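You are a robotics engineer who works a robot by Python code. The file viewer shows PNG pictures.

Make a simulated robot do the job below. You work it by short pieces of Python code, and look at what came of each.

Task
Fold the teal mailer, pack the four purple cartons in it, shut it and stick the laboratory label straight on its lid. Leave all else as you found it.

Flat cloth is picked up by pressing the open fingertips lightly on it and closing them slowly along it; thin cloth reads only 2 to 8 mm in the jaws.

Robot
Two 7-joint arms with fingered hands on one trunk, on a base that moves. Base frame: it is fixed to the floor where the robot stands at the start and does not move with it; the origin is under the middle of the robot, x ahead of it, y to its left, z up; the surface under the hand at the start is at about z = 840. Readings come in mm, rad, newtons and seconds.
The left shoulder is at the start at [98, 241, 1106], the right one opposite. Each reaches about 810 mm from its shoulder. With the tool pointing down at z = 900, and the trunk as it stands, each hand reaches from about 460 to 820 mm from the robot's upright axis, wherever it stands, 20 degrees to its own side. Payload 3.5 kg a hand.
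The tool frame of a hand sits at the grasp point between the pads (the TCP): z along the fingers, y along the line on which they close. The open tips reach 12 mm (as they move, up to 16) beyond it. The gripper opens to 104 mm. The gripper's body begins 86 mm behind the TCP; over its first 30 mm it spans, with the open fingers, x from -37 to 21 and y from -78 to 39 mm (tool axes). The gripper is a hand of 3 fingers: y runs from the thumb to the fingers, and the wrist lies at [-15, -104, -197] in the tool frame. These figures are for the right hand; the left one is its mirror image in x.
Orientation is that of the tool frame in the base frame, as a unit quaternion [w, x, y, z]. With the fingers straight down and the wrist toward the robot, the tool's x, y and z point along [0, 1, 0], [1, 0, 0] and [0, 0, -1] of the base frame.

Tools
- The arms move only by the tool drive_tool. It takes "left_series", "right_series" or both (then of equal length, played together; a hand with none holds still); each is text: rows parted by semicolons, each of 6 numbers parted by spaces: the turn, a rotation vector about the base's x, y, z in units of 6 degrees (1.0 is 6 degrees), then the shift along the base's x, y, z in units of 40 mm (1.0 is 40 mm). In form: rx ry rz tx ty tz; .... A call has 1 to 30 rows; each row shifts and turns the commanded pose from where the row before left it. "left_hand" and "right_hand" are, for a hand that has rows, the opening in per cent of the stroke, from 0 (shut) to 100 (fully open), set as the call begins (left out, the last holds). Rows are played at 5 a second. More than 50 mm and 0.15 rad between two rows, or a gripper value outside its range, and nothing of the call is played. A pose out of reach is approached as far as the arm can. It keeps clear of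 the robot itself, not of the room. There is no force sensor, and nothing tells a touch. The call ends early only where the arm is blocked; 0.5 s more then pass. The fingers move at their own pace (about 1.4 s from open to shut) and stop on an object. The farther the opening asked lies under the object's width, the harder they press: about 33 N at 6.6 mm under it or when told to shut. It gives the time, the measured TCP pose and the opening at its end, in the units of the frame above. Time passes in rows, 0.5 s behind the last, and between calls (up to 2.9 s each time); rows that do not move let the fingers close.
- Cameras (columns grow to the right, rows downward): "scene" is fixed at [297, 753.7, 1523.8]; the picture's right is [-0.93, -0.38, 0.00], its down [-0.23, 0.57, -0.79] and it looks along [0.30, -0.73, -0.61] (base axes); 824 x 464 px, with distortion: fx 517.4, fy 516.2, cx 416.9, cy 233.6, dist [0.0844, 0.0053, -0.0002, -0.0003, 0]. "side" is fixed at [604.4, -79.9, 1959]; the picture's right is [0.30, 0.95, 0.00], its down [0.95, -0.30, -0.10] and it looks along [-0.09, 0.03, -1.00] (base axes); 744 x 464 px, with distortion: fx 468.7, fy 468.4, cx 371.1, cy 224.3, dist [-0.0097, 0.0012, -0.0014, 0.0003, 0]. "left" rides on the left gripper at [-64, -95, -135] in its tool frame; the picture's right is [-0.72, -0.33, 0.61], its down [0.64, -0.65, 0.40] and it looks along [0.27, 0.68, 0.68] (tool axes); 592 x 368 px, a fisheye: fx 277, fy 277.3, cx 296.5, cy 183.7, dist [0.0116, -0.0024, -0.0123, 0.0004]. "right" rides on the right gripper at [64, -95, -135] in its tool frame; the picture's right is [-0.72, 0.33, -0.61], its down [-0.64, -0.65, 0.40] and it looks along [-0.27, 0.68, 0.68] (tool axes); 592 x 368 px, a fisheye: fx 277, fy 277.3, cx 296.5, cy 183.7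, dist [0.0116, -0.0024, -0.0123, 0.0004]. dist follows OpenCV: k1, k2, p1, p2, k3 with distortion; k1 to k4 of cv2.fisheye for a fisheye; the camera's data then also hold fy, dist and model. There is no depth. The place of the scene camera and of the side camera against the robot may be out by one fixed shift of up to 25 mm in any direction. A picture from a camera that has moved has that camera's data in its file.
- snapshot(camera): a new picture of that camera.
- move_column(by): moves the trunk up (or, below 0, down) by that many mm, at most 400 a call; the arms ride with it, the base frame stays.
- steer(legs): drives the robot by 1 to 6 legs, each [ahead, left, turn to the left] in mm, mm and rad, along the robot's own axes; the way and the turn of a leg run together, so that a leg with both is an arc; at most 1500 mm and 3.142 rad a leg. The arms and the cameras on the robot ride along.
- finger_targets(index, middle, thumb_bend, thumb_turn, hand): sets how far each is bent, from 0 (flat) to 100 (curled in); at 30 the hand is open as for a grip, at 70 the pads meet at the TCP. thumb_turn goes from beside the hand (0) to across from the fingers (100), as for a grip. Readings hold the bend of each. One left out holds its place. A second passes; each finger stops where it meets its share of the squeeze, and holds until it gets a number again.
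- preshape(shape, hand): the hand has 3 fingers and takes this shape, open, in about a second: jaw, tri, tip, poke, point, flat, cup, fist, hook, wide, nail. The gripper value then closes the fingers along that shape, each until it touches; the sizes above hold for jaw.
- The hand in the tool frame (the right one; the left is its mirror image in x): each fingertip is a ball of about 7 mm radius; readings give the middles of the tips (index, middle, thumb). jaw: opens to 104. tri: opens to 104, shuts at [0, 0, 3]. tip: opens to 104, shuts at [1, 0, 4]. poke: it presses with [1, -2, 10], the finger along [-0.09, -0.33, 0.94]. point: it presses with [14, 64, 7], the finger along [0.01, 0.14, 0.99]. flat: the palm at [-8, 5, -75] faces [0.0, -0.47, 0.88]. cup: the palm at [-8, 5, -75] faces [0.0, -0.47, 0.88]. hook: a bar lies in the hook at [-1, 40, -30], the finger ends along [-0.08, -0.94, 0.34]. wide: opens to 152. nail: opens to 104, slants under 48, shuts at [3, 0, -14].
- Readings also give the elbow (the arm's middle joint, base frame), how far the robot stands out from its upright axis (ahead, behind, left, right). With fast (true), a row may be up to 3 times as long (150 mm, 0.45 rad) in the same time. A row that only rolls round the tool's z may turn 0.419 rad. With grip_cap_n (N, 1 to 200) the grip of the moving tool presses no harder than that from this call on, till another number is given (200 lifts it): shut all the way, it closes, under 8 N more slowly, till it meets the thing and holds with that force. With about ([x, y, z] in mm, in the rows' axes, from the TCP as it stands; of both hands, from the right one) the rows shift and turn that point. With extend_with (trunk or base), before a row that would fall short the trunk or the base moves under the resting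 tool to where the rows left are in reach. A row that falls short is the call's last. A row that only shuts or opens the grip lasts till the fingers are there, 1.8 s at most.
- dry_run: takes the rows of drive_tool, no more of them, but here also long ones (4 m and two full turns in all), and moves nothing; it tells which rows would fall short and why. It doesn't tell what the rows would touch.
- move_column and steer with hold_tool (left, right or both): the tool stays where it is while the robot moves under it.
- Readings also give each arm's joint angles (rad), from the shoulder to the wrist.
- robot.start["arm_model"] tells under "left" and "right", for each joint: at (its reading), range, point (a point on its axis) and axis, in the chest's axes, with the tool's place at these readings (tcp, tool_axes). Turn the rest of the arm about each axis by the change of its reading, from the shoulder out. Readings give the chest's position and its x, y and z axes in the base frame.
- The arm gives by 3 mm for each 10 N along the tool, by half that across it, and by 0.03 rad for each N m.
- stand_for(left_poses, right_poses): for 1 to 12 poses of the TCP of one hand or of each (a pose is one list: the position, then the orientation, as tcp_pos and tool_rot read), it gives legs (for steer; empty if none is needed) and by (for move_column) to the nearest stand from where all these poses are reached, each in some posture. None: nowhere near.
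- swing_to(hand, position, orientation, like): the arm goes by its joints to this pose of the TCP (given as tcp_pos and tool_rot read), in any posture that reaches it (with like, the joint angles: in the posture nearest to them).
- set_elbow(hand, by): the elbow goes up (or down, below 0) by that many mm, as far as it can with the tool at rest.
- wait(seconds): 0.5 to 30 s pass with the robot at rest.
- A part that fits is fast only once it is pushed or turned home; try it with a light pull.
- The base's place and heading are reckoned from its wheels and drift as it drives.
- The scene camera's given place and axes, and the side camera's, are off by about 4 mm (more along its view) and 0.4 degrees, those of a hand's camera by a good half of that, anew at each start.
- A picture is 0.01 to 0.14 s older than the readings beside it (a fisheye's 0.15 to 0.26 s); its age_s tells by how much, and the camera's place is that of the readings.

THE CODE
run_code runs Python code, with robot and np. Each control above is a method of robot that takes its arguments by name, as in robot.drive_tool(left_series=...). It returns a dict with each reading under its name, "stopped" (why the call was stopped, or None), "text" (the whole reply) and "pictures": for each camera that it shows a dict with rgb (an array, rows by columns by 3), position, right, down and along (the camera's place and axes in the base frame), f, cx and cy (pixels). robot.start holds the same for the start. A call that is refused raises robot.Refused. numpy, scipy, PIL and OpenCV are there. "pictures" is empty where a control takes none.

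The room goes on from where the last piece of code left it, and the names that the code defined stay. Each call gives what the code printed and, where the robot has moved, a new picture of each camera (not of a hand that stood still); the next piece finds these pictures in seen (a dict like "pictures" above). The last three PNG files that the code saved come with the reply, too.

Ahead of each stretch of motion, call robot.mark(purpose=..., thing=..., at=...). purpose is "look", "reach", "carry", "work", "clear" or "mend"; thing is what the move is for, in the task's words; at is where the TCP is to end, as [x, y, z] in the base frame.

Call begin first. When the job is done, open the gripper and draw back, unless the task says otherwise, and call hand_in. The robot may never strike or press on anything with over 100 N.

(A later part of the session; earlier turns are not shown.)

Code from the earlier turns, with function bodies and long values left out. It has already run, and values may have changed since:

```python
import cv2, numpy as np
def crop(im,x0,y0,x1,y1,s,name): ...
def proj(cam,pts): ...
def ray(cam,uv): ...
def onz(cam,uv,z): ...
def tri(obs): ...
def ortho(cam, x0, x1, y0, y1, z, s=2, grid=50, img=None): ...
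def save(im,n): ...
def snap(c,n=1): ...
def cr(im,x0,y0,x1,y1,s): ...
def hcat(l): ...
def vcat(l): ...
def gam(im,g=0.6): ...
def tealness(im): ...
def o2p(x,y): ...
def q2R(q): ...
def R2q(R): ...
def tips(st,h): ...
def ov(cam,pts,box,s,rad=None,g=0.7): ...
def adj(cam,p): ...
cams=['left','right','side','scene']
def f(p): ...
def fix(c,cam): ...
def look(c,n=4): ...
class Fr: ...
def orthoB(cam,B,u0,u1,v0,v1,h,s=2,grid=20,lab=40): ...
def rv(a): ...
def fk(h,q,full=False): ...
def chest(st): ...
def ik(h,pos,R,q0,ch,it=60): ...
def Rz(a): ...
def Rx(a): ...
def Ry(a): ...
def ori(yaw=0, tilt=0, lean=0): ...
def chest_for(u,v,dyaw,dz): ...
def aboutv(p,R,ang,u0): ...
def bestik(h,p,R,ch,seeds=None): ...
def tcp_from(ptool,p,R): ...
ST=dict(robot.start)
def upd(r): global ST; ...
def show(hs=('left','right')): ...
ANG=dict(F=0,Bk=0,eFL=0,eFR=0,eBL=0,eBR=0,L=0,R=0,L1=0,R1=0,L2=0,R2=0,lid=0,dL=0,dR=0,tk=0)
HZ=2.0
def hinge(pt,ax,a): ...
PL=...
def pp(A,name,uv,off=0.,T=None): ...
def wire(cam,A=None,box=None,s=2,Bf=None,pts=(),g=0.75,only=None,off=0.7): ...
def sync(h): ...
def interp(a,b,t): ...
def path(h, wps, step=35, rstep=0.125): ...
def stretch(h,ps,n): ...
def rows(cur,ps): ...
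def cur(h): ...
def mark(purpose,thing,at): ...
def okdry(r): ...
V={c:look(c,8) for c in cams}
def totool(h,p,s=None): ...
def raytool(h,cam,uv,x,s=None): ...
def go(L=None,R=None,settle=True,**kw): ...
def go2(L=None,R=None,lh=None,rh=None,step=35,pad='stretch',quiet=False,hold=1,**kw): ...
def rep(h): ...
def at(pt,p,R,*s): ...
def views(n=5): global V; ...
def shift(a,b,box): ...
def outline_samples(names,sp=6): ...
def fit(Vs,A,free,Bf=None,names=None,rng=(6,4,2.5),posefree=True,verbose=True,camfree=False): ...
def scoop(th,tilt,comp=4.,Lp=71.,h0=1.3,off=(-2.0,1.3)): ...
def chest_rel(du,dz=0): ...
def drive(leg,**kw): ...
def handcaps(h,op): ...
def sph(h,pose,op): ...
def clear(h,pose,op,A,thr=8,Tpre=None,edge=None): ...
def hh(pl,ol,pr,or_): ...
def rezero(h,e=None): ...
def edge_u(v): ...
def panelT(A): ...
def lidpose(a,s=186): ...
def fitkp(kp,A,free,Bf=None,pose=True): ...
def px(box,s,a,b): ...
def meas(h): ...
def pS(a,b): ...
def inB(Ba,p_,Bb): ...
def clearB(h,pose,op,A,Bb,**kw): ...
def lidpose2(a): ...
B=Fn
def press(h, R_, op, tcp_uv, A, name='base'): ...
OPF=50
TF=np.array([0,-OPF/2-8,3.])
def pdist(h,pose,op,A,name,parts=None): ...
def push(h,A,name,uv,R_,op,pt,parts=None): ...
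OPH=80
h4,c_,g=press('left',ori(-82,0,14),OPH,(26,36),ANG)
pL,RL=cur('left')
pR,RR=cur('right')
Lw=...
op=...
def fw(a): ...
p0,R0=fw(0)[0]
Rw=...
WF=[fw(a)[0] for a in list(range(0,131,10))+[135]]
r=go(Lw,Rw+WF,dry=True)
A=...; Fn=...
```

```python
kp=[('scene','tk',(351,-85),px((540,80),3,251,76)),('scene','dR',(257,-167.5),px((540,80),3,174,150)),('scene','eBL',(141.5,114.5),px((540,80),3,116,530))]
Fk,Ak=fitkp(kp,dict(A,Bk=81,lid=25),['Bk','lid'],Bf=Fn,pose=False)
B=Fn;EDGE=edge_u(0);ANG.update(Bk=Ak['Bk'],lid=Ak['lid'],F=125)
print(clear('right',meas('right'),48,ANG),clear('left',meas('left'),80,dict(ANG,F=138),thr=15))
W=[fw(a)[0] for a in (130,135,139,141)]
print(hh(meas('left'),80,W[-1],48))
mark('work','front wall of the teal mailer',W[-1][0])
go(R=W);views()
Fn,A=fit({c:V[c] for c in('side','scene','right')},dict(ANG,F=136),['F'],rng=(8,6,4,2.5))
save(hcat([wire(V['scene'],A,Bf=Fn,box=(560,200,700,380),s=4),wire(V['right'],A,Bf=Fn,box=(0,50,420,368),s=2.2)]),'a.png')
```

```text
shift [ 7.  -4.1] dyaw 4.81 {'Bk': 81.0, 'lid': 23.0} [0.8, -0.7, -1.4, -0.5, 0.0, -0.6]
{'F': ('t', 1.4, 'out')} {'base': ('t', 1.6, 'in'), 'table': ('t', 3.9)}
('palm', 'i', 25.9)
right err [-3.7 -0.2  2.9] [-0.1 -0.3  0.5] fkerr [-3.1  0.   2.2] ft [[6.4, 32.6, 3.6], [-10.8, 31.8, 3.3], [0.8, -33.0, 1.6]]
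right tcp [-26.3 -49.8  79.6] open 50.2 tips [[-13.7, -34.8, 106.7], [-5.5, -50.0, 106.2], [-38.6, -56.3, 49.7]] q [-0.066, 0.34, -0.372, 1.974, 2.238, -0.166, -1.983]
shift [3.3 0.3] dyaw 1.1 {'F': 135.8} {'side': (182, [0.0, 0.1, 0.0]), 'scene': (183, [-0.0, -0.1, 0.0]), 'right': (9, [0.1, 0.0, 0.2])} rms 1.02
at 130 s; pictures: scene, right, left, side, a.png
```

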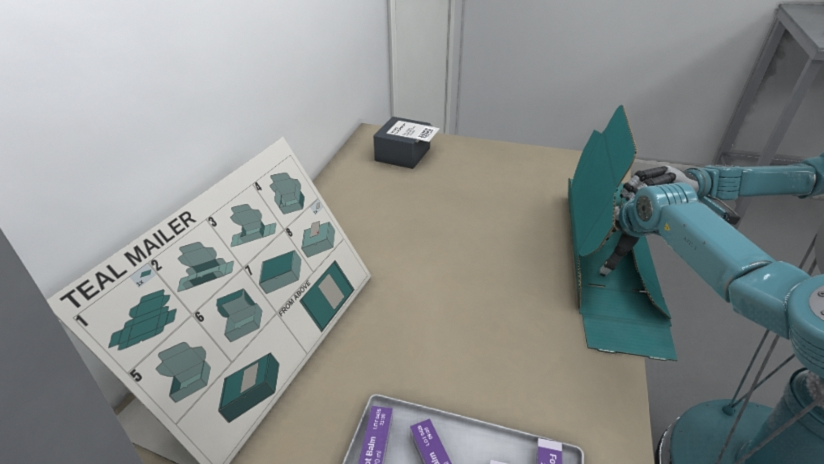

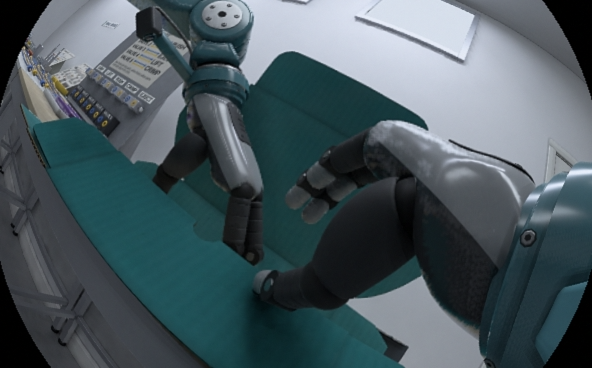

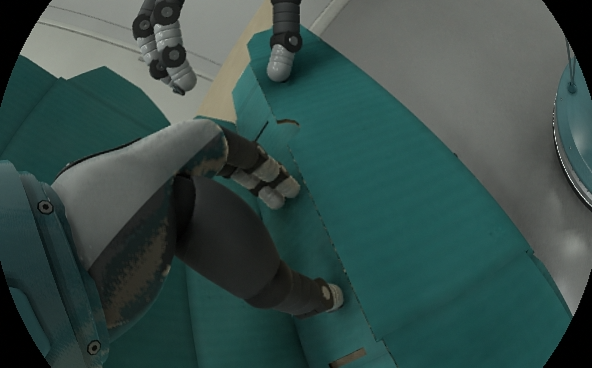

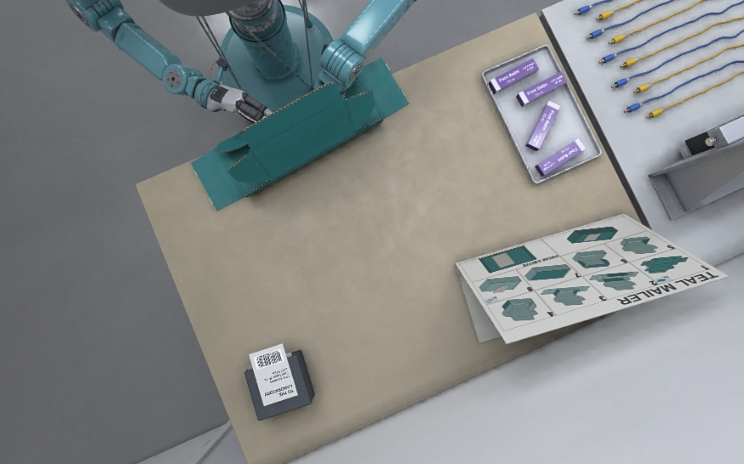

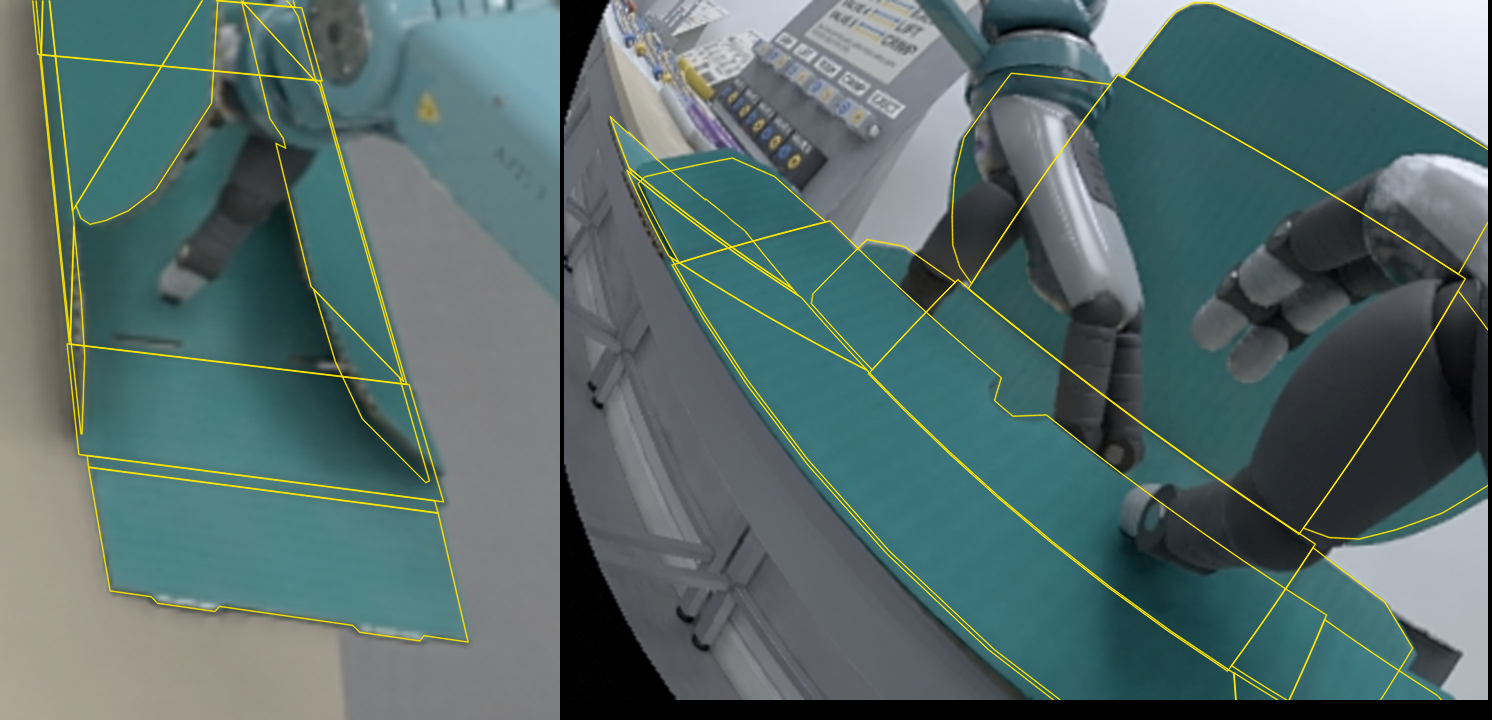

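```python
upd(robot.wait(seconds=8))
views(3);Fn,A=fit({c:V[c] for c in('side','scene')},dict(ANG,F=136),['F'],rng=(8,6,4,2.5))
B=Fn;EDGE=edge_u(0)
W=[fw(a)[0] for a in (128,118,106,94,82,70)];pe,Re=W[-1];W+=[(pe+[-22,-12,4],Re)]
mark('clear','front wall of the teal mailer',W[-1][0])
go(R=W);views()
Fn,A=fit({c:V[c] for c in('side','scene')},dict(ANG,F=80),['F'],rng=(8,6,4,2.5))
save(hcat([wire(V['scene'],A,Bf=Fn,box=(560,200,700,380),s=4),wire(V['left'],A,Bf=Fn,box=(150,0,592,368),s=2)]),'a.png')
```

```text
shift [3.3 0.2] dyaw 1.1 {'F': 130.8} {'side': (179, [-0.0, 0.1, 0.0]), 'scene': (183, [0.0, -0.1, 0.0])} rms 1.01
right err [-1.   1.1  1.8] [-0.3 -0.3  0. ] fkerr [-0.2 -0.2  0.2] ft [[6.4, 32.6, 3.6], [-10.8, 31.8, 3.3], [-0.5, -33.0, 3.3]]
right tcp [-120.   -64.    89.9] open 49.6 tips [[-114.5, -52.1, 120.6], [-105.0, -66.5, 120.0], [-123.4, -67.3, 57.1]] q [-0.363, 0.157, -0.087, 1.969, 2.421, -0.757, -2.238]
shift [0.  0.1] dyaw 0.02 {'F': 81.5} {'side': (162, [0.0, 0.1, -0.0]), 'scene': (191, [-0.0, -0.1, 0.0])} rms 1.01
at 140 s; pictures: scene, right, side, a.png
```

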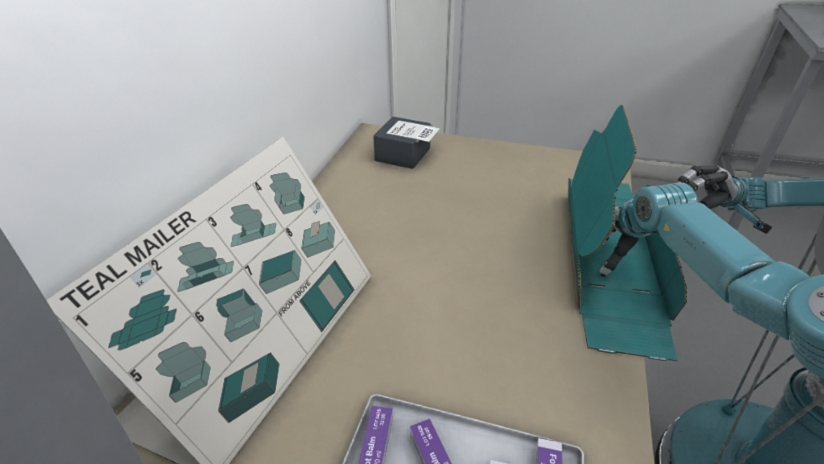

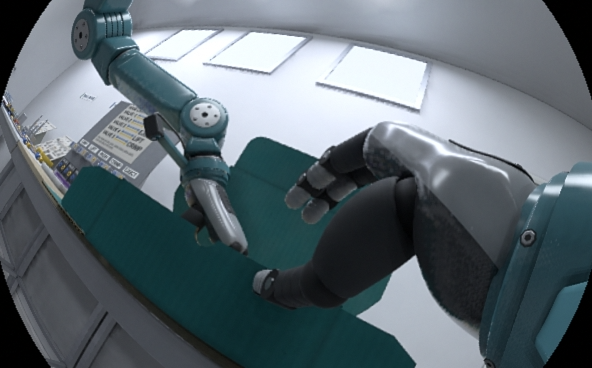

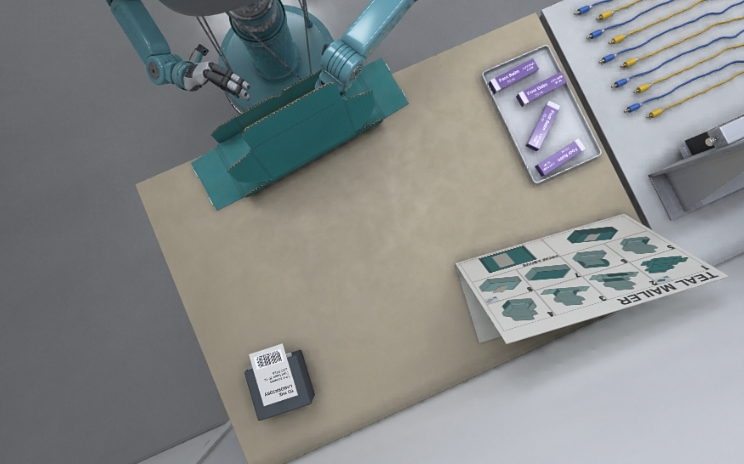

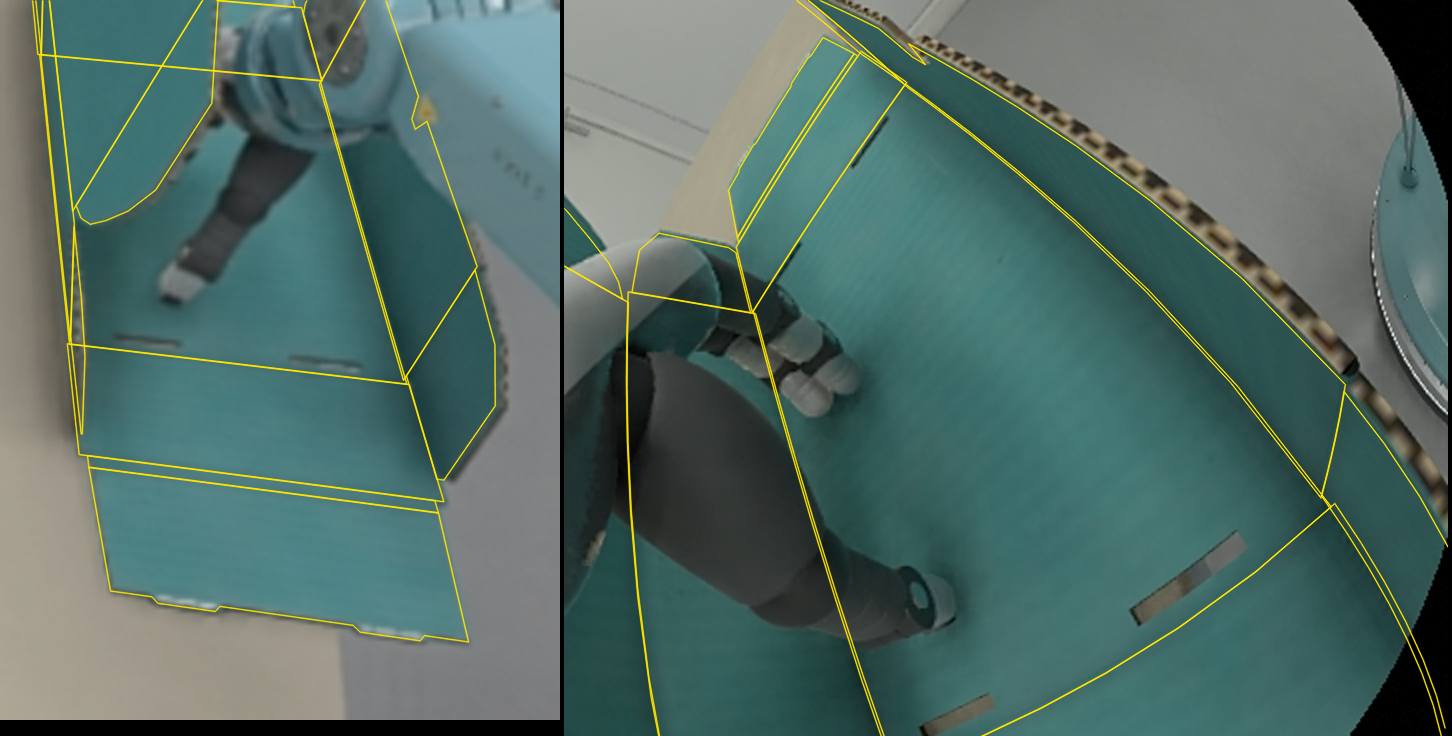

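```python
B=Fn;EDGE=edge_u(0);ANG.update(F=80.5,Bk=81,lid=23)
print('edge',[round(edge_u(v),1) for v in (-240,0,240)]);show(['left'])
TC=np.array([-2,3,4.])
def earpose(h,name,beta,A,yaw,tilt,lean,r_=48,hgt=17):
    A_=dict(A);A_[name]=beta;su=1 if name[1]=='B' else -1;sv=1 if name[2]=='L' else -1
    R_=ori(yaw,tilt,lean);T=panelT(A_)[name]
    # point on the ear at height hgt
    a=pp(A_,name,(su*80,sv*(114.5+r_)),-9);b=pp(A_,name,(su*120,sv*(114.5+r_)),-9);p_=a+(b-a)*(hgt-a[2])/(b[2]-a[2])
    pose=at(TC*[1 if h=='right' else -1,1,1],p_,R_);n=T[:3,2].copy()
    for i in range(2):
        nd,nm,q=pdist(h,pose,op0,A_,name,['i','m','t']);nh=np.array([n[0],n[1],0]);pose=(pose[0]-nh*nd/(nh@n),R_)
    return pose,(nm,int(abs(q[0])-72.5),int(abs(q[1])-114.5)),A_
op0=2
def eBR(b,A): return earpose('right','eBR',b,A,np.interp(b,[0,60,100,140],[100,95,85,68]),46,np.interp(b,[0,70,110,140],[14,8,-5,-12]),np.interp(b,[0,140],[50,50]))
def eFR(b,A): return earpose('right','eFR',b,A,np.interp(b,[0,60,100,140],[75,82,90,98]),46,np.interp(b,[0,70,110,140],[-14,-8,6,16]),np.interp(b,[0,80,140],[50,42,46]))
hL=meas('left')
for f_,nm_,A0 in ((eBR,'eBR',ANG),(eFR,'eFR',dict(ANG,eBR=80))):
    for b in (0,20,45,70,90,110,125,140):
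        po,c_,A_=f_(b,A0);print(nm_,b,po[0].round(),c_,{k:v[:2] for k,v in clear('right',po,op0,A_).items() if k!=nm_},hh(hL,82,po,op0))
```

```text
edge [np.float64(-72.1), np.float64(-47.5), np.float64(-22.9)]
left tcp [21.8 33.6 14.7] open 73.9 tips [[20.2, -11.6, 10.5], [35.8, -13.0, 14.6], [22.5, 77.9, 11.9]] q [1.166, 0.483, -1.379, 1.625, 1.115, -0.831, -0.407]
eBR 0 [  91. -170.   18.] ('i', 42, 48) {'table': ('t', 1.5)} ('m', 'm', 134.6)
eBR 20 [  73. -173.   18.] ('i', 39, 51) {'R': ('t', -0.9), 'R1': ('t', 3.1), 'R2': ('t', 5.9), 'table': ('t', 1.4)} ('m', 'm', 129.9)
eBR 45 [  50. -167.   18.] ('i', 35, 55) {'R': ('t', -1.0), 'R1': ('t', 4.5), 'R2': ('t', 7.0), 'table': ('t', 1.3)} ('m', 'm', 117.1)
eBR 70 [  31. -151.   18.] ('m', 33, 38) {'R': ('t', -1.1), 'table': ('t', 1.2)} ('m', 'm', 98.5)
eBR 90 [  22. -138.   18.] ('m', 33, 43) {'R': ('t', -1.4), 'table': ('t', 0.9)} ('m', 'm', 84.7)
eBR 110 [  18. -119.   17.] ('m', 33, 47) {'base': ('t', 0.6), 'R': ('t', -1.6), 'R1': ('t', 7.9), 'table': ('t', 0.7)} ('m', 'm', 67.4)
eBR 125 [  20. -105.   17.] ('m', 34, 50) {'base': ('t', -1.7), 'R': ('t', 0.9), 'table': ('t', 0.6)} ('m', 'm', 53.5)
eBR 140 [ 26. -91.  17.] ('m', 35, 52) {'base': ('t', -1.7), 'R': ('t', 6.3), 'table': ('t', 0.6)} ('m', 'm', 40.5)
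eFR 0 [ -98. -169.   17.] ('m', 44, 42) {} ('i', 'm', 158.6)
eFR 20 [ -83. -172.   17.] ('m', 41, 44) {'R': ('t', 1.9)} ('m', 'm', 151.4)
eFR 45 [ -62. -168.   17.] ('m', 37, 47) {'R': ('t', -1.7), 'R1': ('t', 3.6), 'R2': ('t', 6.2), 'table': ('t', 7.8)} ('m', 'm', 136.1)
eFR 70 [ -44. -154.   17.] ('m', 34, 51) {'R': ('t', -1.7), 'R1': ('t', 7.2), 'R2': ('t', 7.8), 'table': ('t', 0.6)} ('m', 'm', 115.2)
eFR 90 [ -34. -138.   18.] ('m', 31, 56) {'R': ('t', -1.5), 'table': ('t', 0.8)} ('m', 'm', 95.0)
eFR 110 [ -30. -118.   18.] ('i', 13, 38) {'base': ('t', -0.1), 'R': ('t', -1.2), 'table': ('t', 1.1)} ('m', 'm', 73.3)
eFR 125 [ -31. -106.   18.] ('i', 14, 41) {'base': ('t', -1.0), 'R': ('t', 1.4), 'table': ('t', 1.3)} ('m', 'm', 60.8)
eFR 140 [-35. -94.  18.] ('i', 15, 44) {'base': ('t', -0.6), 'eBR': ('palm', 6.8), 'R': ('t', 5.6), 'table': ('t', 1.7)} ('m', 'm', 48.4)
at 140 s; pictures: none, as the robot has not moved
```

```python
print(ANG); print(PL)
show()
```

```text
{'F': 80.5, 'Bk': 81, 'eFL': 0, 'eFR': 0, 'eBL': 0, 'eBR': 0, 'L': 0, 'R': 0, 'L1': 0, 'R1': 0, 'L2': 0, 'R2': 0, 'lid': 23, 'dL': 0, 'dR': 0, 'tk': 0, 'P': 0}
{'base': [(-72.5, -117.5), (72.5, -117.5), (72.5, 117.5), (-72.5, 117.5)], 'F': [(-72.5, -114.5), (-143.5, -114.5), (-143.5, -10), (-134, -4), (-134, 4), (-143.5, 10), (-143.5, 114.5), (-72.5, 114.5)], 'Bk': [(72.5, -114.5), (143.5, -114.5), (143.5, 114.5), (72.5, 114.5)], 'lid': [(143.5, -105.5), (286, -105.5), (286, 105.5), (143.5, 105.5)], 'tk': [(286, -101.5), (335, -101.5), (346, -96), (351, -85), (351, 85), (346, 96), (335, 101.5), (286, 101.5)], 'eBL': [(75.5, 114.5), (75.5, 178), (80, 182.5), (126, 182.5), (138, 158), (141.5, 114.5)], 'eFL': [(-75.5, 114.5), (-75.5, 178), (-80, 182.5), (-126, 182.5), (-138, 158), (-141.5, 114.5)], 'L':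 [(-73.5, 117.5), (73.5, 117.5), (73.5, 188.5), (-73.5, 188.5)], 'L1': [(-70, 188.5), (70, 188.5), (70, 195.5), (-70, 195.5)], 'L2': [(-70, 195.5), (70, 195.5), (67, 264), (51, 264), (49, 267), (27, 267), (25, 264), (-25, 264), (-27, 267), (-49, 267), (-51, 264), (-67, 264)], 'dL': [(147, 105.5), (150, 118), (157, 130), (170, 142), (188, 156), (210, 167.5), (257, 167.5), (279, 105.5)], 'eBR': [(75.5, -114.5), (75.5, -178), (80, -182.5), (126, -182.5), (138, -158), (141.5, -114.5)], 'eFR': [(-75.5, -114.5), (-75.5, -178), (-80, -182.5), (-126, -182.5), (-138, -158), (-141.5, -114.5)], 'R': [(-73.5, -117.5), (73.5, -117.5), (73.5, -188.5), (-73.5, -188.5)], 'R1': [(-70, -188.5), (70, -188.5), (70, -195.5), (-70, -195.5)], 'R2': [(-70, -195.5), (70, -195.5), (67, -264), (51, -264), (49, -267), (27, -267), (25, -264), (-25, -264), (-27, -267), (-49, -267), (-51, -264), (-67, -264)], 'dR': [(147, -105.5), (150, -118), (157, -130), (170, -142), (188, -156), (210, -167.5), (257, -167.5), (279, -105.5)]}
left tcp [21.8 33.6 14.7] open 73.9 tips [[20.2, -11.6, 10.5], [35.8, -13.0, 14.6], [22.5, 77.9, 11.9]] q [1.166, 0.483, -1.379, 1.625, 1.115, -0.831, -0.407]
right tcp [-120.   -64.1   89.9] open 49.6 tips [[-114.5, -52.2, 120.6], [-105.1, -66.5, 120.0], [-123.5, -67.3, 57.1]] q [-0.363, 0.157, -0.087, 1.969, 2.421, -0.757, -2.238]
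at 140 s; pictures: none, as the robot has not moved
```

```python
print(TC,op0,HZ,TF,cams)
views(3)
save(vcat([hcat([cr(V['scene']['rgb'],0,0,824,464,1),cr(V['side']['rgb'],0,0,744,464,1)]),hcat([cr(V['left']['rgb'],0,0,592,368,1),cr(V['right']['rgb'],0,0,592,368,1)])]),'a.png')
```

```text
[-2.  3.  4.] 2 2.0 [  0. -33.   3.] ['left', 'right', 'side', 'scene']
at 140 s; pictures: a.png
```

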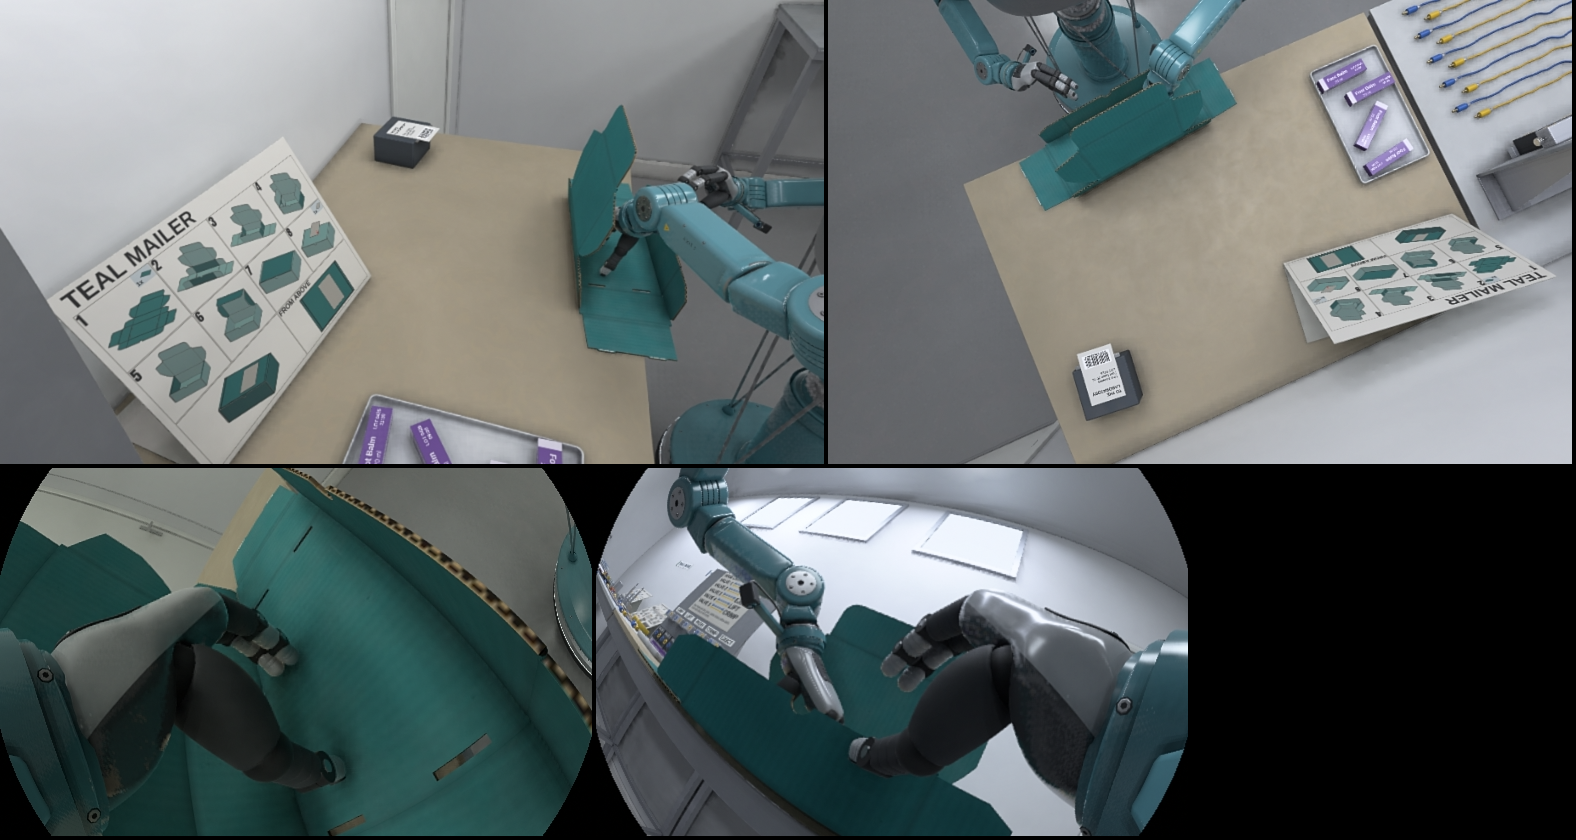

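```python
print({k:v for k,v in ST.items() if k not in ('text',)})
save(cr(V['scene']['rgb'],50,130,380,440,4),'a.png')
```

```text
{'stopped': None, 't': 140.1, 'left_tcp_pos': [264.1, -114.6, 854.7], 'left_tool_rot': [-0.008, 0.984, 0.126, 0.123], 'left_opening': 73.9, 'left_shape': 'jaw', 'left_bend': [41.0, 40.0, 43.0, 100.0], 'left_fingertips': [[-4.3, 45.0, 4.0], [11.7, 47.1, 3.8], [1.8, -44.3, 2.6]], 'left_joint angles': [1.166, 0.483, -1.379, 1.625, 1.115, -0.831, -0.407], 'left_elbow': [31.5, 200.3, 1068.4], 'right_tcp_pos': [146.5, -240.3, 929.9], 'right_tool_rot': [0.227, 0.285, 0.734, 0.573], 'right_opening': 49.6, 'right_shape': 'jaw', 'right_bend': [51.0, 51.0, 50.0, 100.0], 'right_fingertips': [[6.4, 32.6, 3.6], [-10.8, 31.8, 3.3], [-0.5, -33.0, 3.3]], 'right_joint angles': [-0.363, 0.157, -0.087, 1.969, 2.421, -0.757, -2.238], 'right_elbow': [-253.1, -475.5, 933.7], 'trunk travel left (down, up)': [-304.0, 450.0], 'robot x, y, heading': [-237.3, -186.4, 0.111], 'stands out': [532.0, 240.0, 423.0, 339.0], 'chest position': [-191.9, -182.7, 1210.6], 'chest axes': [[0.9864, 0.1097, -0.1227], [-0.1106, 0.9939, 0.0], [0.122, 0.0136, 0.9924]], 'pictures': {'scene': {'position': array([ 297. ,  753.7, 1523.8]), 'right': array([-0.926 , -0.3775,  0.    ]), 'down': array([-0.232 ,  0.5692, -0.7887]), 'along': array([ 0.2977, -0.7304, -0.6147]), 'f': 517.4, 'cx': 416.9, 'cy': 233.6, 'fy': 516.2, 'dist': array([ 0.0844,  0.0053, -0.0002, -0.0003,  0.    ]), 'model': 'radial', 'age_s': 0.036, 'rgb': array([[[222, 227, 229],
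        [222, 226, 229],
        [222, 225, 229],
        ...,
        [138, 141, 143],
        [137, 140, 142],
        [136, 139, 140]],

       [[223, 226, 230],
        [223, 226, 231],
        [223, 226, 231],
        ...,
        [137, 140, 142],
        [137, 140, 141],
        [137, 140, 141]],

       [[221, 224, 229],
        [224, 227, 233],
        [222, 225, 230],
        ...,
        [136, 139, 140],
        [135, 138, 139],
        [135, 138, 139]],

       ...,

       [[ 89,  91,  96],
        [ 89,  92,  97],
        [ 89,  92,  96],
        ...,
        [ 79,  82,  83],
        [ 79,  81,  83],
        [ 78,  81,  82]],

       [[ 91,  93,  97],
        [ 90,  92,  96],
        [ 91,  93,  97],
        ...,
        [ 80,  83,  84],
        [ 80,  82,  84],
        [ 79,  82,  83]],

       [[ 89,  92,  95],
        [ 90,  93,  96],
        [ 90,  93,  96],
        ...,
        [ 80,  83,  84],
        [ 80,  83,  84],
        [ 79,  83,  83]]], shape=(464, 824, 3), dtype=uint8)}, 'right': {'position': array([ 291.2, -345. , 1265.6]), 'right': array([ 0.3276, -0.7184,  0.6136]), 'down': array([-0.6524, -0.6418, -0.4032]), 'along': array([ 0.6835, -0.2682, -0.6789]), 'f': 277.0, 'cx': 296.5, 'cy': 183.7, 'fy': 277.3, 'dist': array([ 0.0116, -0.0024, -0.0123,  0.0004]), 'model': 'fisheye', 'age_s': 0.202, 'rgb': array([[[1, 2, 0],
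        [0, 0, 0],
        [0, 0, 0],
        ...,
        [1, 2, 0],
        [0, 0, 0],
        [0, 1, 0]],

       [[0, 0, 0],
        [0, 0, 0],
        [0, 0, 0],
        ...,
        [0, 0, 0],
        [0, 0, 0],
        [0, 1, 0]],

       [[0, 1, 0],
        [1, 1, 1],
        [0, 0, 0],
        ...,
        [0, 0, 0],
        [0, 0, 0],
        [0, 1, 0]],

       ...,

       [[1, 0, 1],
        [1, 1, 1],
        [0, 1, 0],
        ...,
        [0, 0, 0],
        [0, 0, 1],
        [0, 0, 0]],

       [[0, 0, 0],
        [0, 0, 0],
        [0, 0, 1],
        ...,
        [0, 0, 0],
        [0, 0, 0],
        [0, 0, 0]],

       [[0, 0, 0],
        [0, 0, 0],
        [1, 0, 1],
        ...,
        [0, 0, 0],
        [0, 0, 0],
        [1, 1, 1]]], shape=(368, 592, 3), dtype=uint8)}, 'left': {'position': array([ 468.9,   -7.6, 1352.6]), 'right': array([-0.3261, -0.7203, -0.6122]), 'down': array([-0.6531,  0.6399, -0.405 ]), 'along': array([ 0.6835,  0.2677, -0.6791]), 'f': 277.0, 'cx': 296.5, 'cy': 183.7, 'fy': 277.3, 'dist': array([ 0.0116, -0.0024, -0.0123,  0.0004]), 'model': 'fisheye', 'age_s': 0.225, 'rgb': array([[[1, 0, 0],
        [0, 0, 0],
        [0, 0, 0],
        ...,
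        [0, 0, 1],
        [0, 0, 0],
        [0, 0, 2]],

       [[0, 0, 0],
        [0, 0, 0],
        [1, 1, 0],
        ...,
        [2, 2, 2],
        [0, 0, 0],
        [1, 1, 2]],

       [[0, 0, 0],
        [1, 0, 0],
        [1, 2, 1],
        ...,
        [1, 1, 1],
        [0, 0, 0],
        [1, 2, 1]],

       ...,

       [[0, 1, 1],
        [0, 1, 1],
        [0, 0, 0],
        ...,
        [0, 1, 0],
        [0, 0, 0],
        [0, 1, 0]],

       [[0, 0, 0],
        [0, 0, 1],
        [0, 0, 0],
        ...,
        [0, 0, 0],
        [0, 0, 1],
        [0, 0, 0]],

       [[0, 0, 1],
        [0, 0, 0],
        [0, 0, 1],
        ...,
        [0, 0, 0],
        [0, 0, 0],
        [1, 0, 2]]], shape=(368, 592, 3), dtype=uint8)}, 'side': {'position': array([ 604.4,  -79.9, 1959. ]), 'right': array([0.3034, 0.9529, 0.    ]), 'down': array([ 0.9485, -0.302 , -0.0953]), 'along': array([-0.0908,  0.0289, -0.9954]), 'f': 468.7, 'cx': 371.1, 'cy': 224.3, 'fy': 468.4, 'dist': array([-0.0097,  0.0012, -0.0014,  0.0003,  0.    ]), 'model': 'radial', 'age_s': 0.027, 'rgb': array([[[109, 111, 114],
        [107, 109, 113],
        [108, 110, 113],
        ...,
        [186, 196, 218],
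        [167, 180, 214],
        [114, 131, 174]],

       [[109, 111, 114],
        [109, 111, 114],
        [109, 112, 114],
        ...,
        [130, 145, 177],
        [ 87, 104, 144],
        [ 68,  87, 131]],

       [[108, 111, 114],
        [108, 111, 114],
        [107, 110, 113],
        ...,
        [ 68,  85, 120],
        [ 70,  86, 122],
        [ 96, 111, 146]],

       ...,

       [[ 95,  96, 100],
        [ 96,  98, 102],
        [ 96,  97, 101],
        ...,
        [196, 199, 208],
        [196, 199, 208],
        [197, 201, 208]],

       [[ 97,  97, 102],
        [ 97,  98, 103],
        [ 97,  97, 102],
        ...,
        [197, 200, 209],
        [196, 199, 207],
        [198, 201, 208]],

       [[ 96,  95, 101],
        [ 97,  97, 102],
        [ 97,  98, 102],
        ...,
        [198, 201, 209],
        [198, 201, 209],
        [197, 199, 207]]], shape=(464, 744, 3), dtype=uint8)}}, 'arm_model': {'left': {'at': [2.11883, 0.12828, -0.91036, 1.24791, 1.028, -2.0101, 0.88802], 'range': [[-1.15192, 2.96706], [-0.40143, 2.56563], [-2.56563, 2.56563], [0.03491, 2.51327], [-2.86234, 2.86234], [-2.00713, 2.00713], [-3.00197, 3.00197]], 'point': [[20.0, 173.5, 0.0], [20.0, 240.5, 0.0], [96.6, 252.1, 46.8], [268.6, 256.6, 172.4], [298.0, 204.7, 244.5], [307.0, 71.8, 379.0], [348.8, 71.8, 343.3]], 'axis': [[0.0, -1.0, 0.0], [-0.5211, 0.0, 0.8535], [-0.8465, -0.128, -0.5168], [0.4785, -0.6084, -0.6332], [-0.0473, 0.7022, -0.7104], [-0.5036, -0.631, -0.5901], [-0.7606, -0.0001, 0.6492]], 'slides': [False, False, False, False, False, False, False], 'tcp': [451.7, 56.7, 209.1], 'tool_axes': [[0.0, 1.0, 0.0], [0.9762, 0.0, 0.2168], [0.2168, 0.0001, -0.9762]]}, 'right': {'at': [0.44, 1.59523, 0.6463, 2.08619, 1.70082, -1.75214, 0.53878], 'range': [[-1.15192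, 2.96706], [-0.40143, 2.56563], [-2.56563, 2.56563], [0.03491, 2.51327], [-2.86234, 2.86234], [-2.00713, 2.00713], [-3.00197, 3.00197]], 'point': [[20.0, -173.5, 0.0], [20.0, -240.5, 0.0], [19.1, -331.0, 2.0], [30.2, -541.6, 32.1], [73.2, -521.4, 112.8], [150.9, -425.6, 256.4], [192.7, -425.7, 220.8]], 'axis': [[0.0, -1.0, 0.0], [-0.9048, 0.0, -0.4259], [-0.0104, -0.9997, 0.0221], [-0.8848, 0.0195, 0.4656], [0.4105, 0.5056, 0.7589], [0.3334, -0.8578, 0.3911], [0.7607, -0.0002, -0.6491]], 'slides': [False, False, False, False, False, False, False], 'tcp': [295.6, -410.6, 86.5], 'tool_axes': [[-0.0005, 1.0, -0.001], [0.9762, 0.0007, 0.2169], [0.2169, -0.0008, -0.9762]]}}, "left joints allow a turn about the tool's z of": [2.618, -2.443], "right joints allow a turn about the tool's z of": [1.047, -2.793]}
at 140 s; pictures: a.png
```

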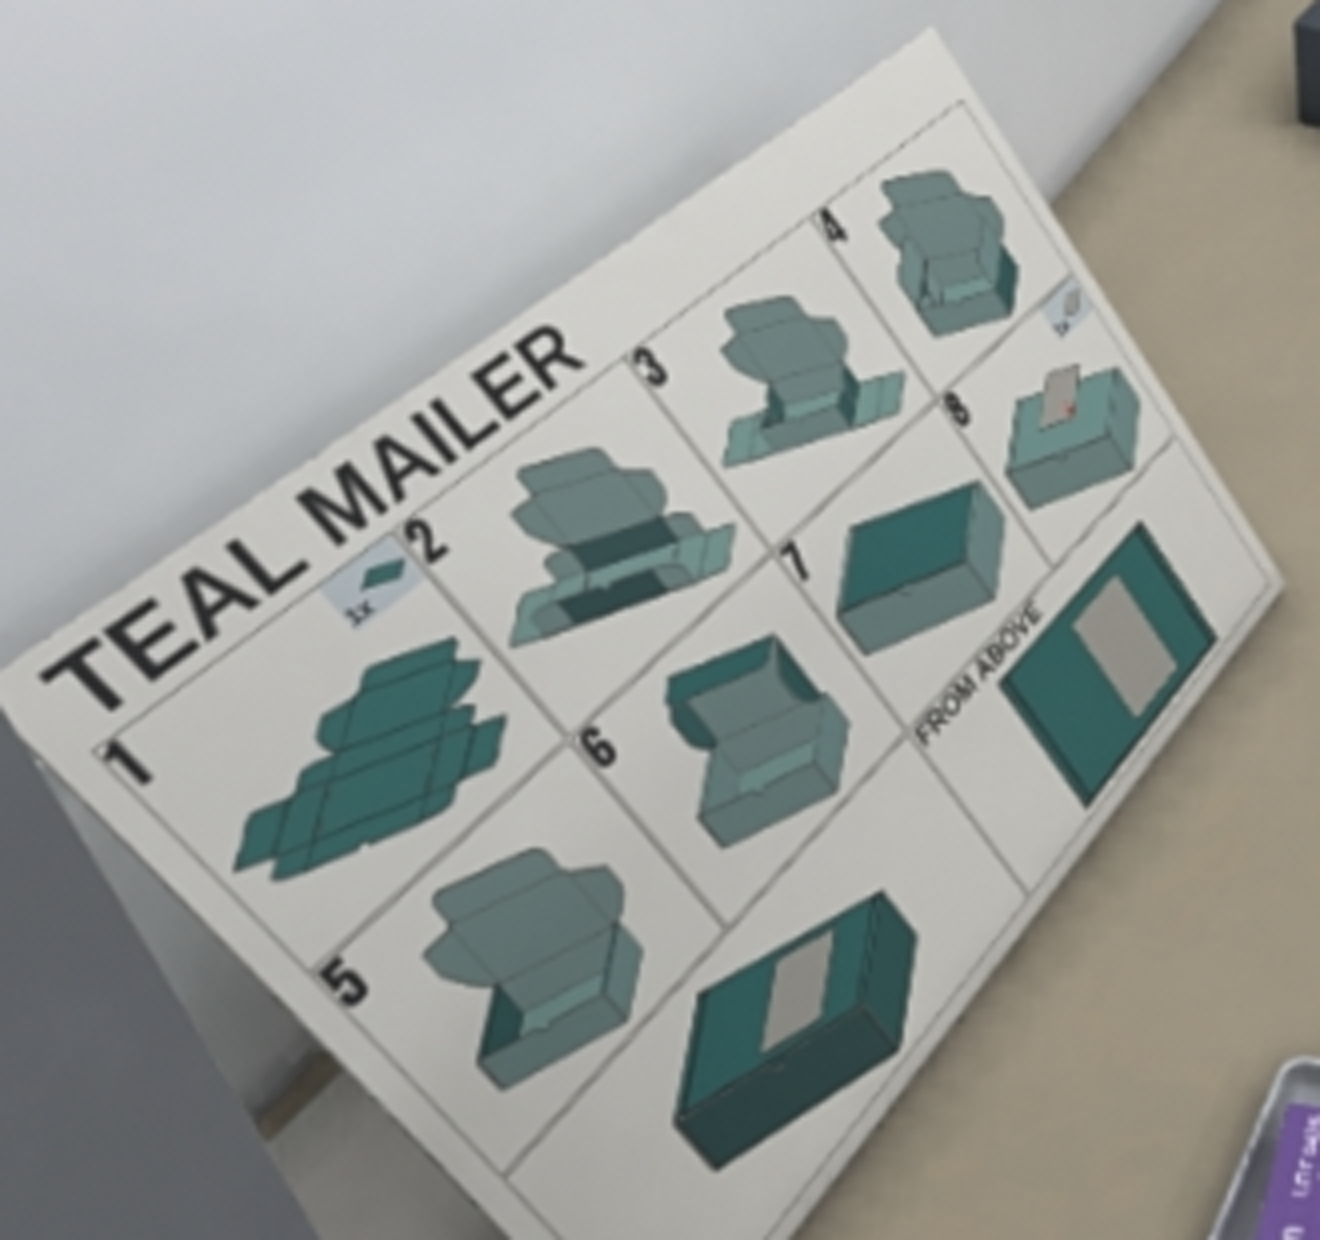

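```python
def earpose(h,name,beta,A,yaw,tilt,lean,r_=48,hgt=22):
    A_=dict(A);A_[name]=beta;su=1 if name[1]=='B' else -1;sv=1 if name[2]=='L' else -1
    R_=ori(yaw,tilt,lean);T=panelT(A_)[name]
    a=pp(A_,name,(su*80,sv*(114.5+r_)),-9);b=pp(A_,name,(su*120,sv*(114.5+r_)),-9);p_=a+(b-a)*(hgt-a[2])/(b[2]-a[2])
    pose=at(TC*[1 if h=='right' else -1,1,1],p_,R_);n=T[:3,2].copy()
    for i in range(2):
        nd,nm,q=pdist(h,pose,op0,A_,name,['i','m','t']);nh=np.array([n[0],n[1],0]);pose=(pose[0]-nh*nd/(nh@n),R_)
    return pose,(nm,int(abs(q[0])-72.5),int(abs(q[1])-114.5)),A_
A=dict(ANG)
for f,n in((eBR,'eBR'),(eFR,'eFR')):
    for b in (0,30,60,90,120,140):
        p,c,A_=f(b,A);print(n,b,p[0].round(),c,clear('right',p,op0,A_,6),hh(cur('left'),74,p,op0))
    A[n]=82
```

```text
eBR 0 [  92. -170.   23.] ('i', 47, 48) {'eBR': ('i', 0.0, 'out')} ('m', 'm', 139.4)
eBR 30 [  65. -172.   23.] ('i', 42, 52) {'eBR': ('i', 0.0, 'out'), 'R': ('t', 4.1, 'in')} ('m', 'm', 129.5)
eBR 60 [  38. -158.   23.] ('i', 38, 57) {'eBR': ('i', -0.0, 'out'), 'R': ('t', 3.9, 'in')} ('m', 'm', 109.2)
eBR 90 [  23. -138.   23.] ('m', 38, 43) {'eBR': ('m', 0.0, 'out'), 'R': ('t', 3.6, 'in'), 'table': ('t', 5.9)} ('m', 'm', 87.7)
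eBR 120 [  20. -110.   22.] ('m', 39, 49) {'base': ('t', 3.3, 'in'), 'eBR': ('m', 0.0, 'out'), 'R': ('t', 3.8, 'in'), 'table': ('t', 5.6)} ('m', 'm', 61.2)
eBR 140 [ 27. -91.  22.] ('m', 40, 52) {'base': ('t', 3.3, 'in'), 'eBR': ('m', -0.0, 'out'), 'table': ('t', 5.6)} ('m', 'i', 43.2)
eFR 0 [ -99. -169.   22.] ('m', 49, 42) {'eFR': ('m', 0.0, 'out')} ('m', 'm', 161.1)
eFR 30 [ -75. -171.   22.] ('m', 44, 45) {'eFR': ('m', 0.0, 'out'), 'R': ('t', 3.3, 'in')} ('m', 'm', 148.3)
eFR 60 [ -51. -161.   22.] ('m', 40, 50) {'eFR': ('m', -0.0, 'out'), 'R': ('t', 3.3, 'in'), 'table': ('t', 5.9)} ('m', 'm', 126.5)
eFR 90 [ -35. -138.   23.] ('m', 36, 56) {'eFR': ('m', -0.0, 'out'), 'R': ('t', 3.5, 'in'), 'table': ('t', 5.8)} ('m', 'm', 97.1)
eFR 120 [ -31. -110.   23.] ('i', 19, 40) {'base': ('t', 3.9, 'in'), 'eFR': ('i', 0.0, 'out'), 'R': ('t', 4.3, 'in')} ('m', 'm', 67.8)
eFR 140 [-36. -94.  23.] ('i', 20, 44) {'base': ('t', 4.4, 'in'), 'eFR': ('i', 0.0, 'out')} ('m', 'm', 54.1)
at 140 s; pictures: none, as the robot has not moved
```

```python
def chk(h,wps,op,A,thr=6,other=None,oop=74,step=20):
    ps=path(h,wps,step);bad={}
    for i,p in enumerate(ps):
        q=(B.l(p[0]),B.R.T@p[1]);o=op(i/len(ps)) if callable(op) else op
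        c=clear(h,q,o,A,thr)
        if other is not None:
            d=hh(q,o,other,oop) if h=='left' else hh(other,oop,q,o)
            if d[2]<15:c['hh']=(d[0]+d[1],d[2])
        for k,v in c.items():
            if k not in bad or v[1]<bad[k][0][1]: bad[k]=(v,q[0].round().tolist())
    print('chk',len(ps),bad)
A=dict(ANG)
p0=eBR(0,A)[0]
wR=[(np.array([-120,-150,105.]),ori(55,66,0)),(np.array([-50,-225,90.]),ori(75,54,5)),(np.array([55,-235,55.]),ori(95,46,12)),(np.array([112,-205,30.]),p0[1]),(p0[0]+[14,0,0],p0[1],20)]
chk('right',wR,lambda t:max(2,50-t*200),A,10,cur('left'))
go(R=wR+[eBR(b,A)[0] for b in (0,30,60,90,120,140)],dry=True)
print(cur('left')[0],EDGE)
for ln in (14,10,6,2):
    p,_,g=press('left',ori(-82,0,ln),74,(22,45),A);print(ln,p[0].round(1),g,clear('left',p,74,A,15))
```

```text
chk 23 {'table': (('t', 6.5), [106.0, -170.0, 23.0])}
dry 25 rows: right hand would fall short: row 11, 12, 13, 14 (row 11: the arm is stretched; short by 28.0 mm and 0.105 rad; another posture of the arm reaches the last pose; with extend_with the robot looks for a place from which the rows are in reach)
right fingertips at the last pose, as now bent (base frame): [[289.0, -208.0, 880.0], [305.0, -211.0, 884.0], [297.0, -256.0, 837.0]]
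[19.75505634 37.70317824  5.94756642] -47.48922973696861
14 [22.  45.  14.9] [('i', 0.0), ('m', 3.8), ('t', 0.8)] {'base': ('i', 0.8, 'in'), 'table': ('i', 3.1)}
10 [22.  45.  14.6] [('i', 0.0), ('m', 2.7), ('t', 0.4)] {'base': ('i', 0.8, 'in'), 'table': ('i', 3.1)}
6 [22.  45.  14.2] [('i', 0.0), ('m', 1.5), ('t', 0.0)] {'base': ('i', 0.8, 'in'), 'lid': ('wr', 10.5, 'in'), 'tk': ('wr', 12.0, 'in'), 'dL': ('wr', 3.5, 'in'), 'table': ('i', 3.1)}
2 [22.  45.  14.2] [('i', 0.4), ('m', 0.7), ('t', 0.0)] {'base': ('t', 0.8, 'in'), 'lid': ('wr', 1.0, 'in'), 'tk': ('wr', 4.9, 'in'), 'dL': ('wr', -8.5, 'in'), 'table': ('t', 3.1)}
at 140 s; pictures: scene, side
```

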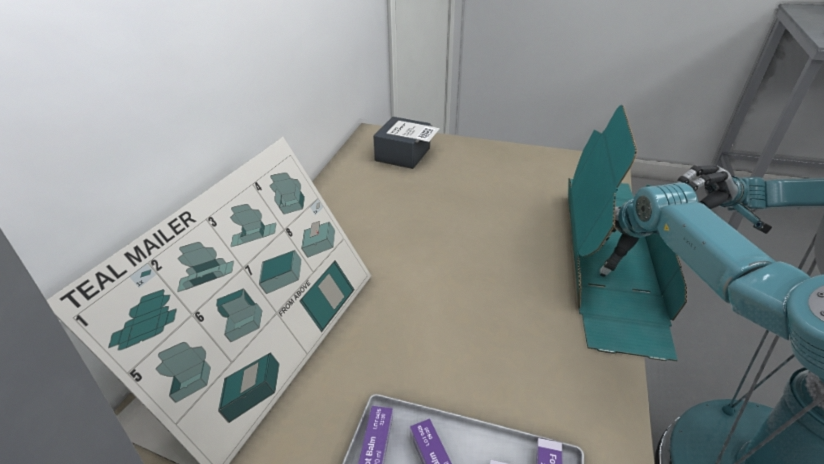

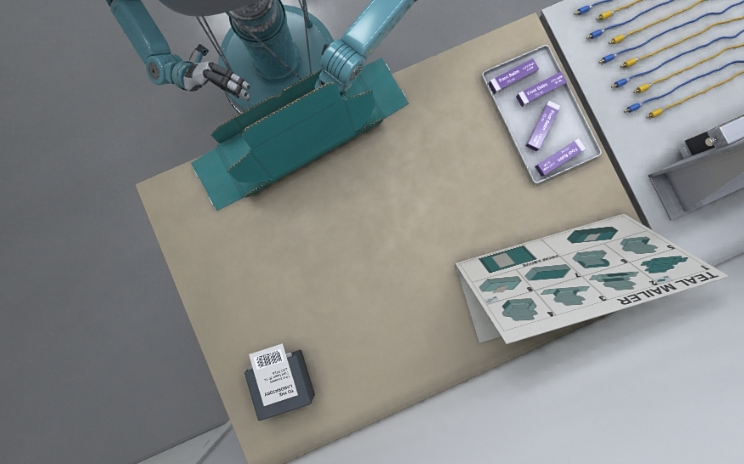

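```python
def wd(h,pose):
    c,Rc=chest(ST);s=c+Rc@np.array([20,240.5 if h=='left' else -240.5,0]);w=B.w(pose[0]+pose[1]@np.array([-15 if h=='right' else 15,-104,-197.]));return round(float(np.linalg.norm(w-s)))
c,Rc=chest(ST);print(B.l(c+Rc@np.array([20,-240.5,0])).round(),B.l(c+Rc@np.array([20,240.5,0])).round())
for yaw,tilt,lean in [(100,46,14),(90,46,5),(85,46,0),(85,46,-10),(80,46,0),(80,40,-10),(75,46,0),(90,46,-15),(90,40,-20)]:
    p,c_,A_=earpose('right','eBR',0,A,yaw,tilt,lean,50)
    print(yaw,tilt,lean,p[0].round(),c_,wd('right',(p[0]+[14,0,0],p[1])),clear('right',p,op0,A_,12))
```

```text
[-444. -177.  368.] [-393.  302.  368.]
100 46 14 [  92. -170.   23.] ('i', 47, 48) 708 {'eBR': ('i', 0.0, 'out'), 'table': ('t', 6.5)}
90 46 5 [  96. -169.   23.] ('i', 58, 53) 673 {'eBR': ('i', 0.0, 'out'), 'table': ('t', 6.0)}
85 46 0 [ 100. -169.   23.] ('i', 63, 55) 656 {'eBR': ('i', -0.1, 'out'), 'table': ('t', 5.8)}
85 46 -10 [ 108. -169.   22.] ('i', 66, 57) 653 {'eBR': ('i', -0.2, 'out'), 'table': ('t', 5.6)}
80 46 0 [ 100. -169.   23.] ('i', 63, 54) 640 {'eBR': ('i', -0.1, 'out'), 'table': ('t', 5.8)}
80 40 -10 [ 109. -169.   23.] ('i', 67, 50) 623 {'eBR': ('i', -0.1, 'out'), 'table': ('t', 6.6)}
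75 46 0 [ 100. -169.   23.] ('i', 63, 53) 623 {'eBR': ('i', -0.1, 'out'), 'table': ('t', 5.8)}
90 46 -15 [ 112. -169.   22.] ('i', 65, 58) 667 {'eBR': ('i', -0.2, 'out'), 'table': ('t', 5.6)}
90 40 -20 [ 117. -169.   22.] ('i', 63, 53) 650 {'eBR': ('i', -0.1, 'out'), 'table': ('t', 6.5)}
at 140 s; pictures: none, as the robot has not moved
```

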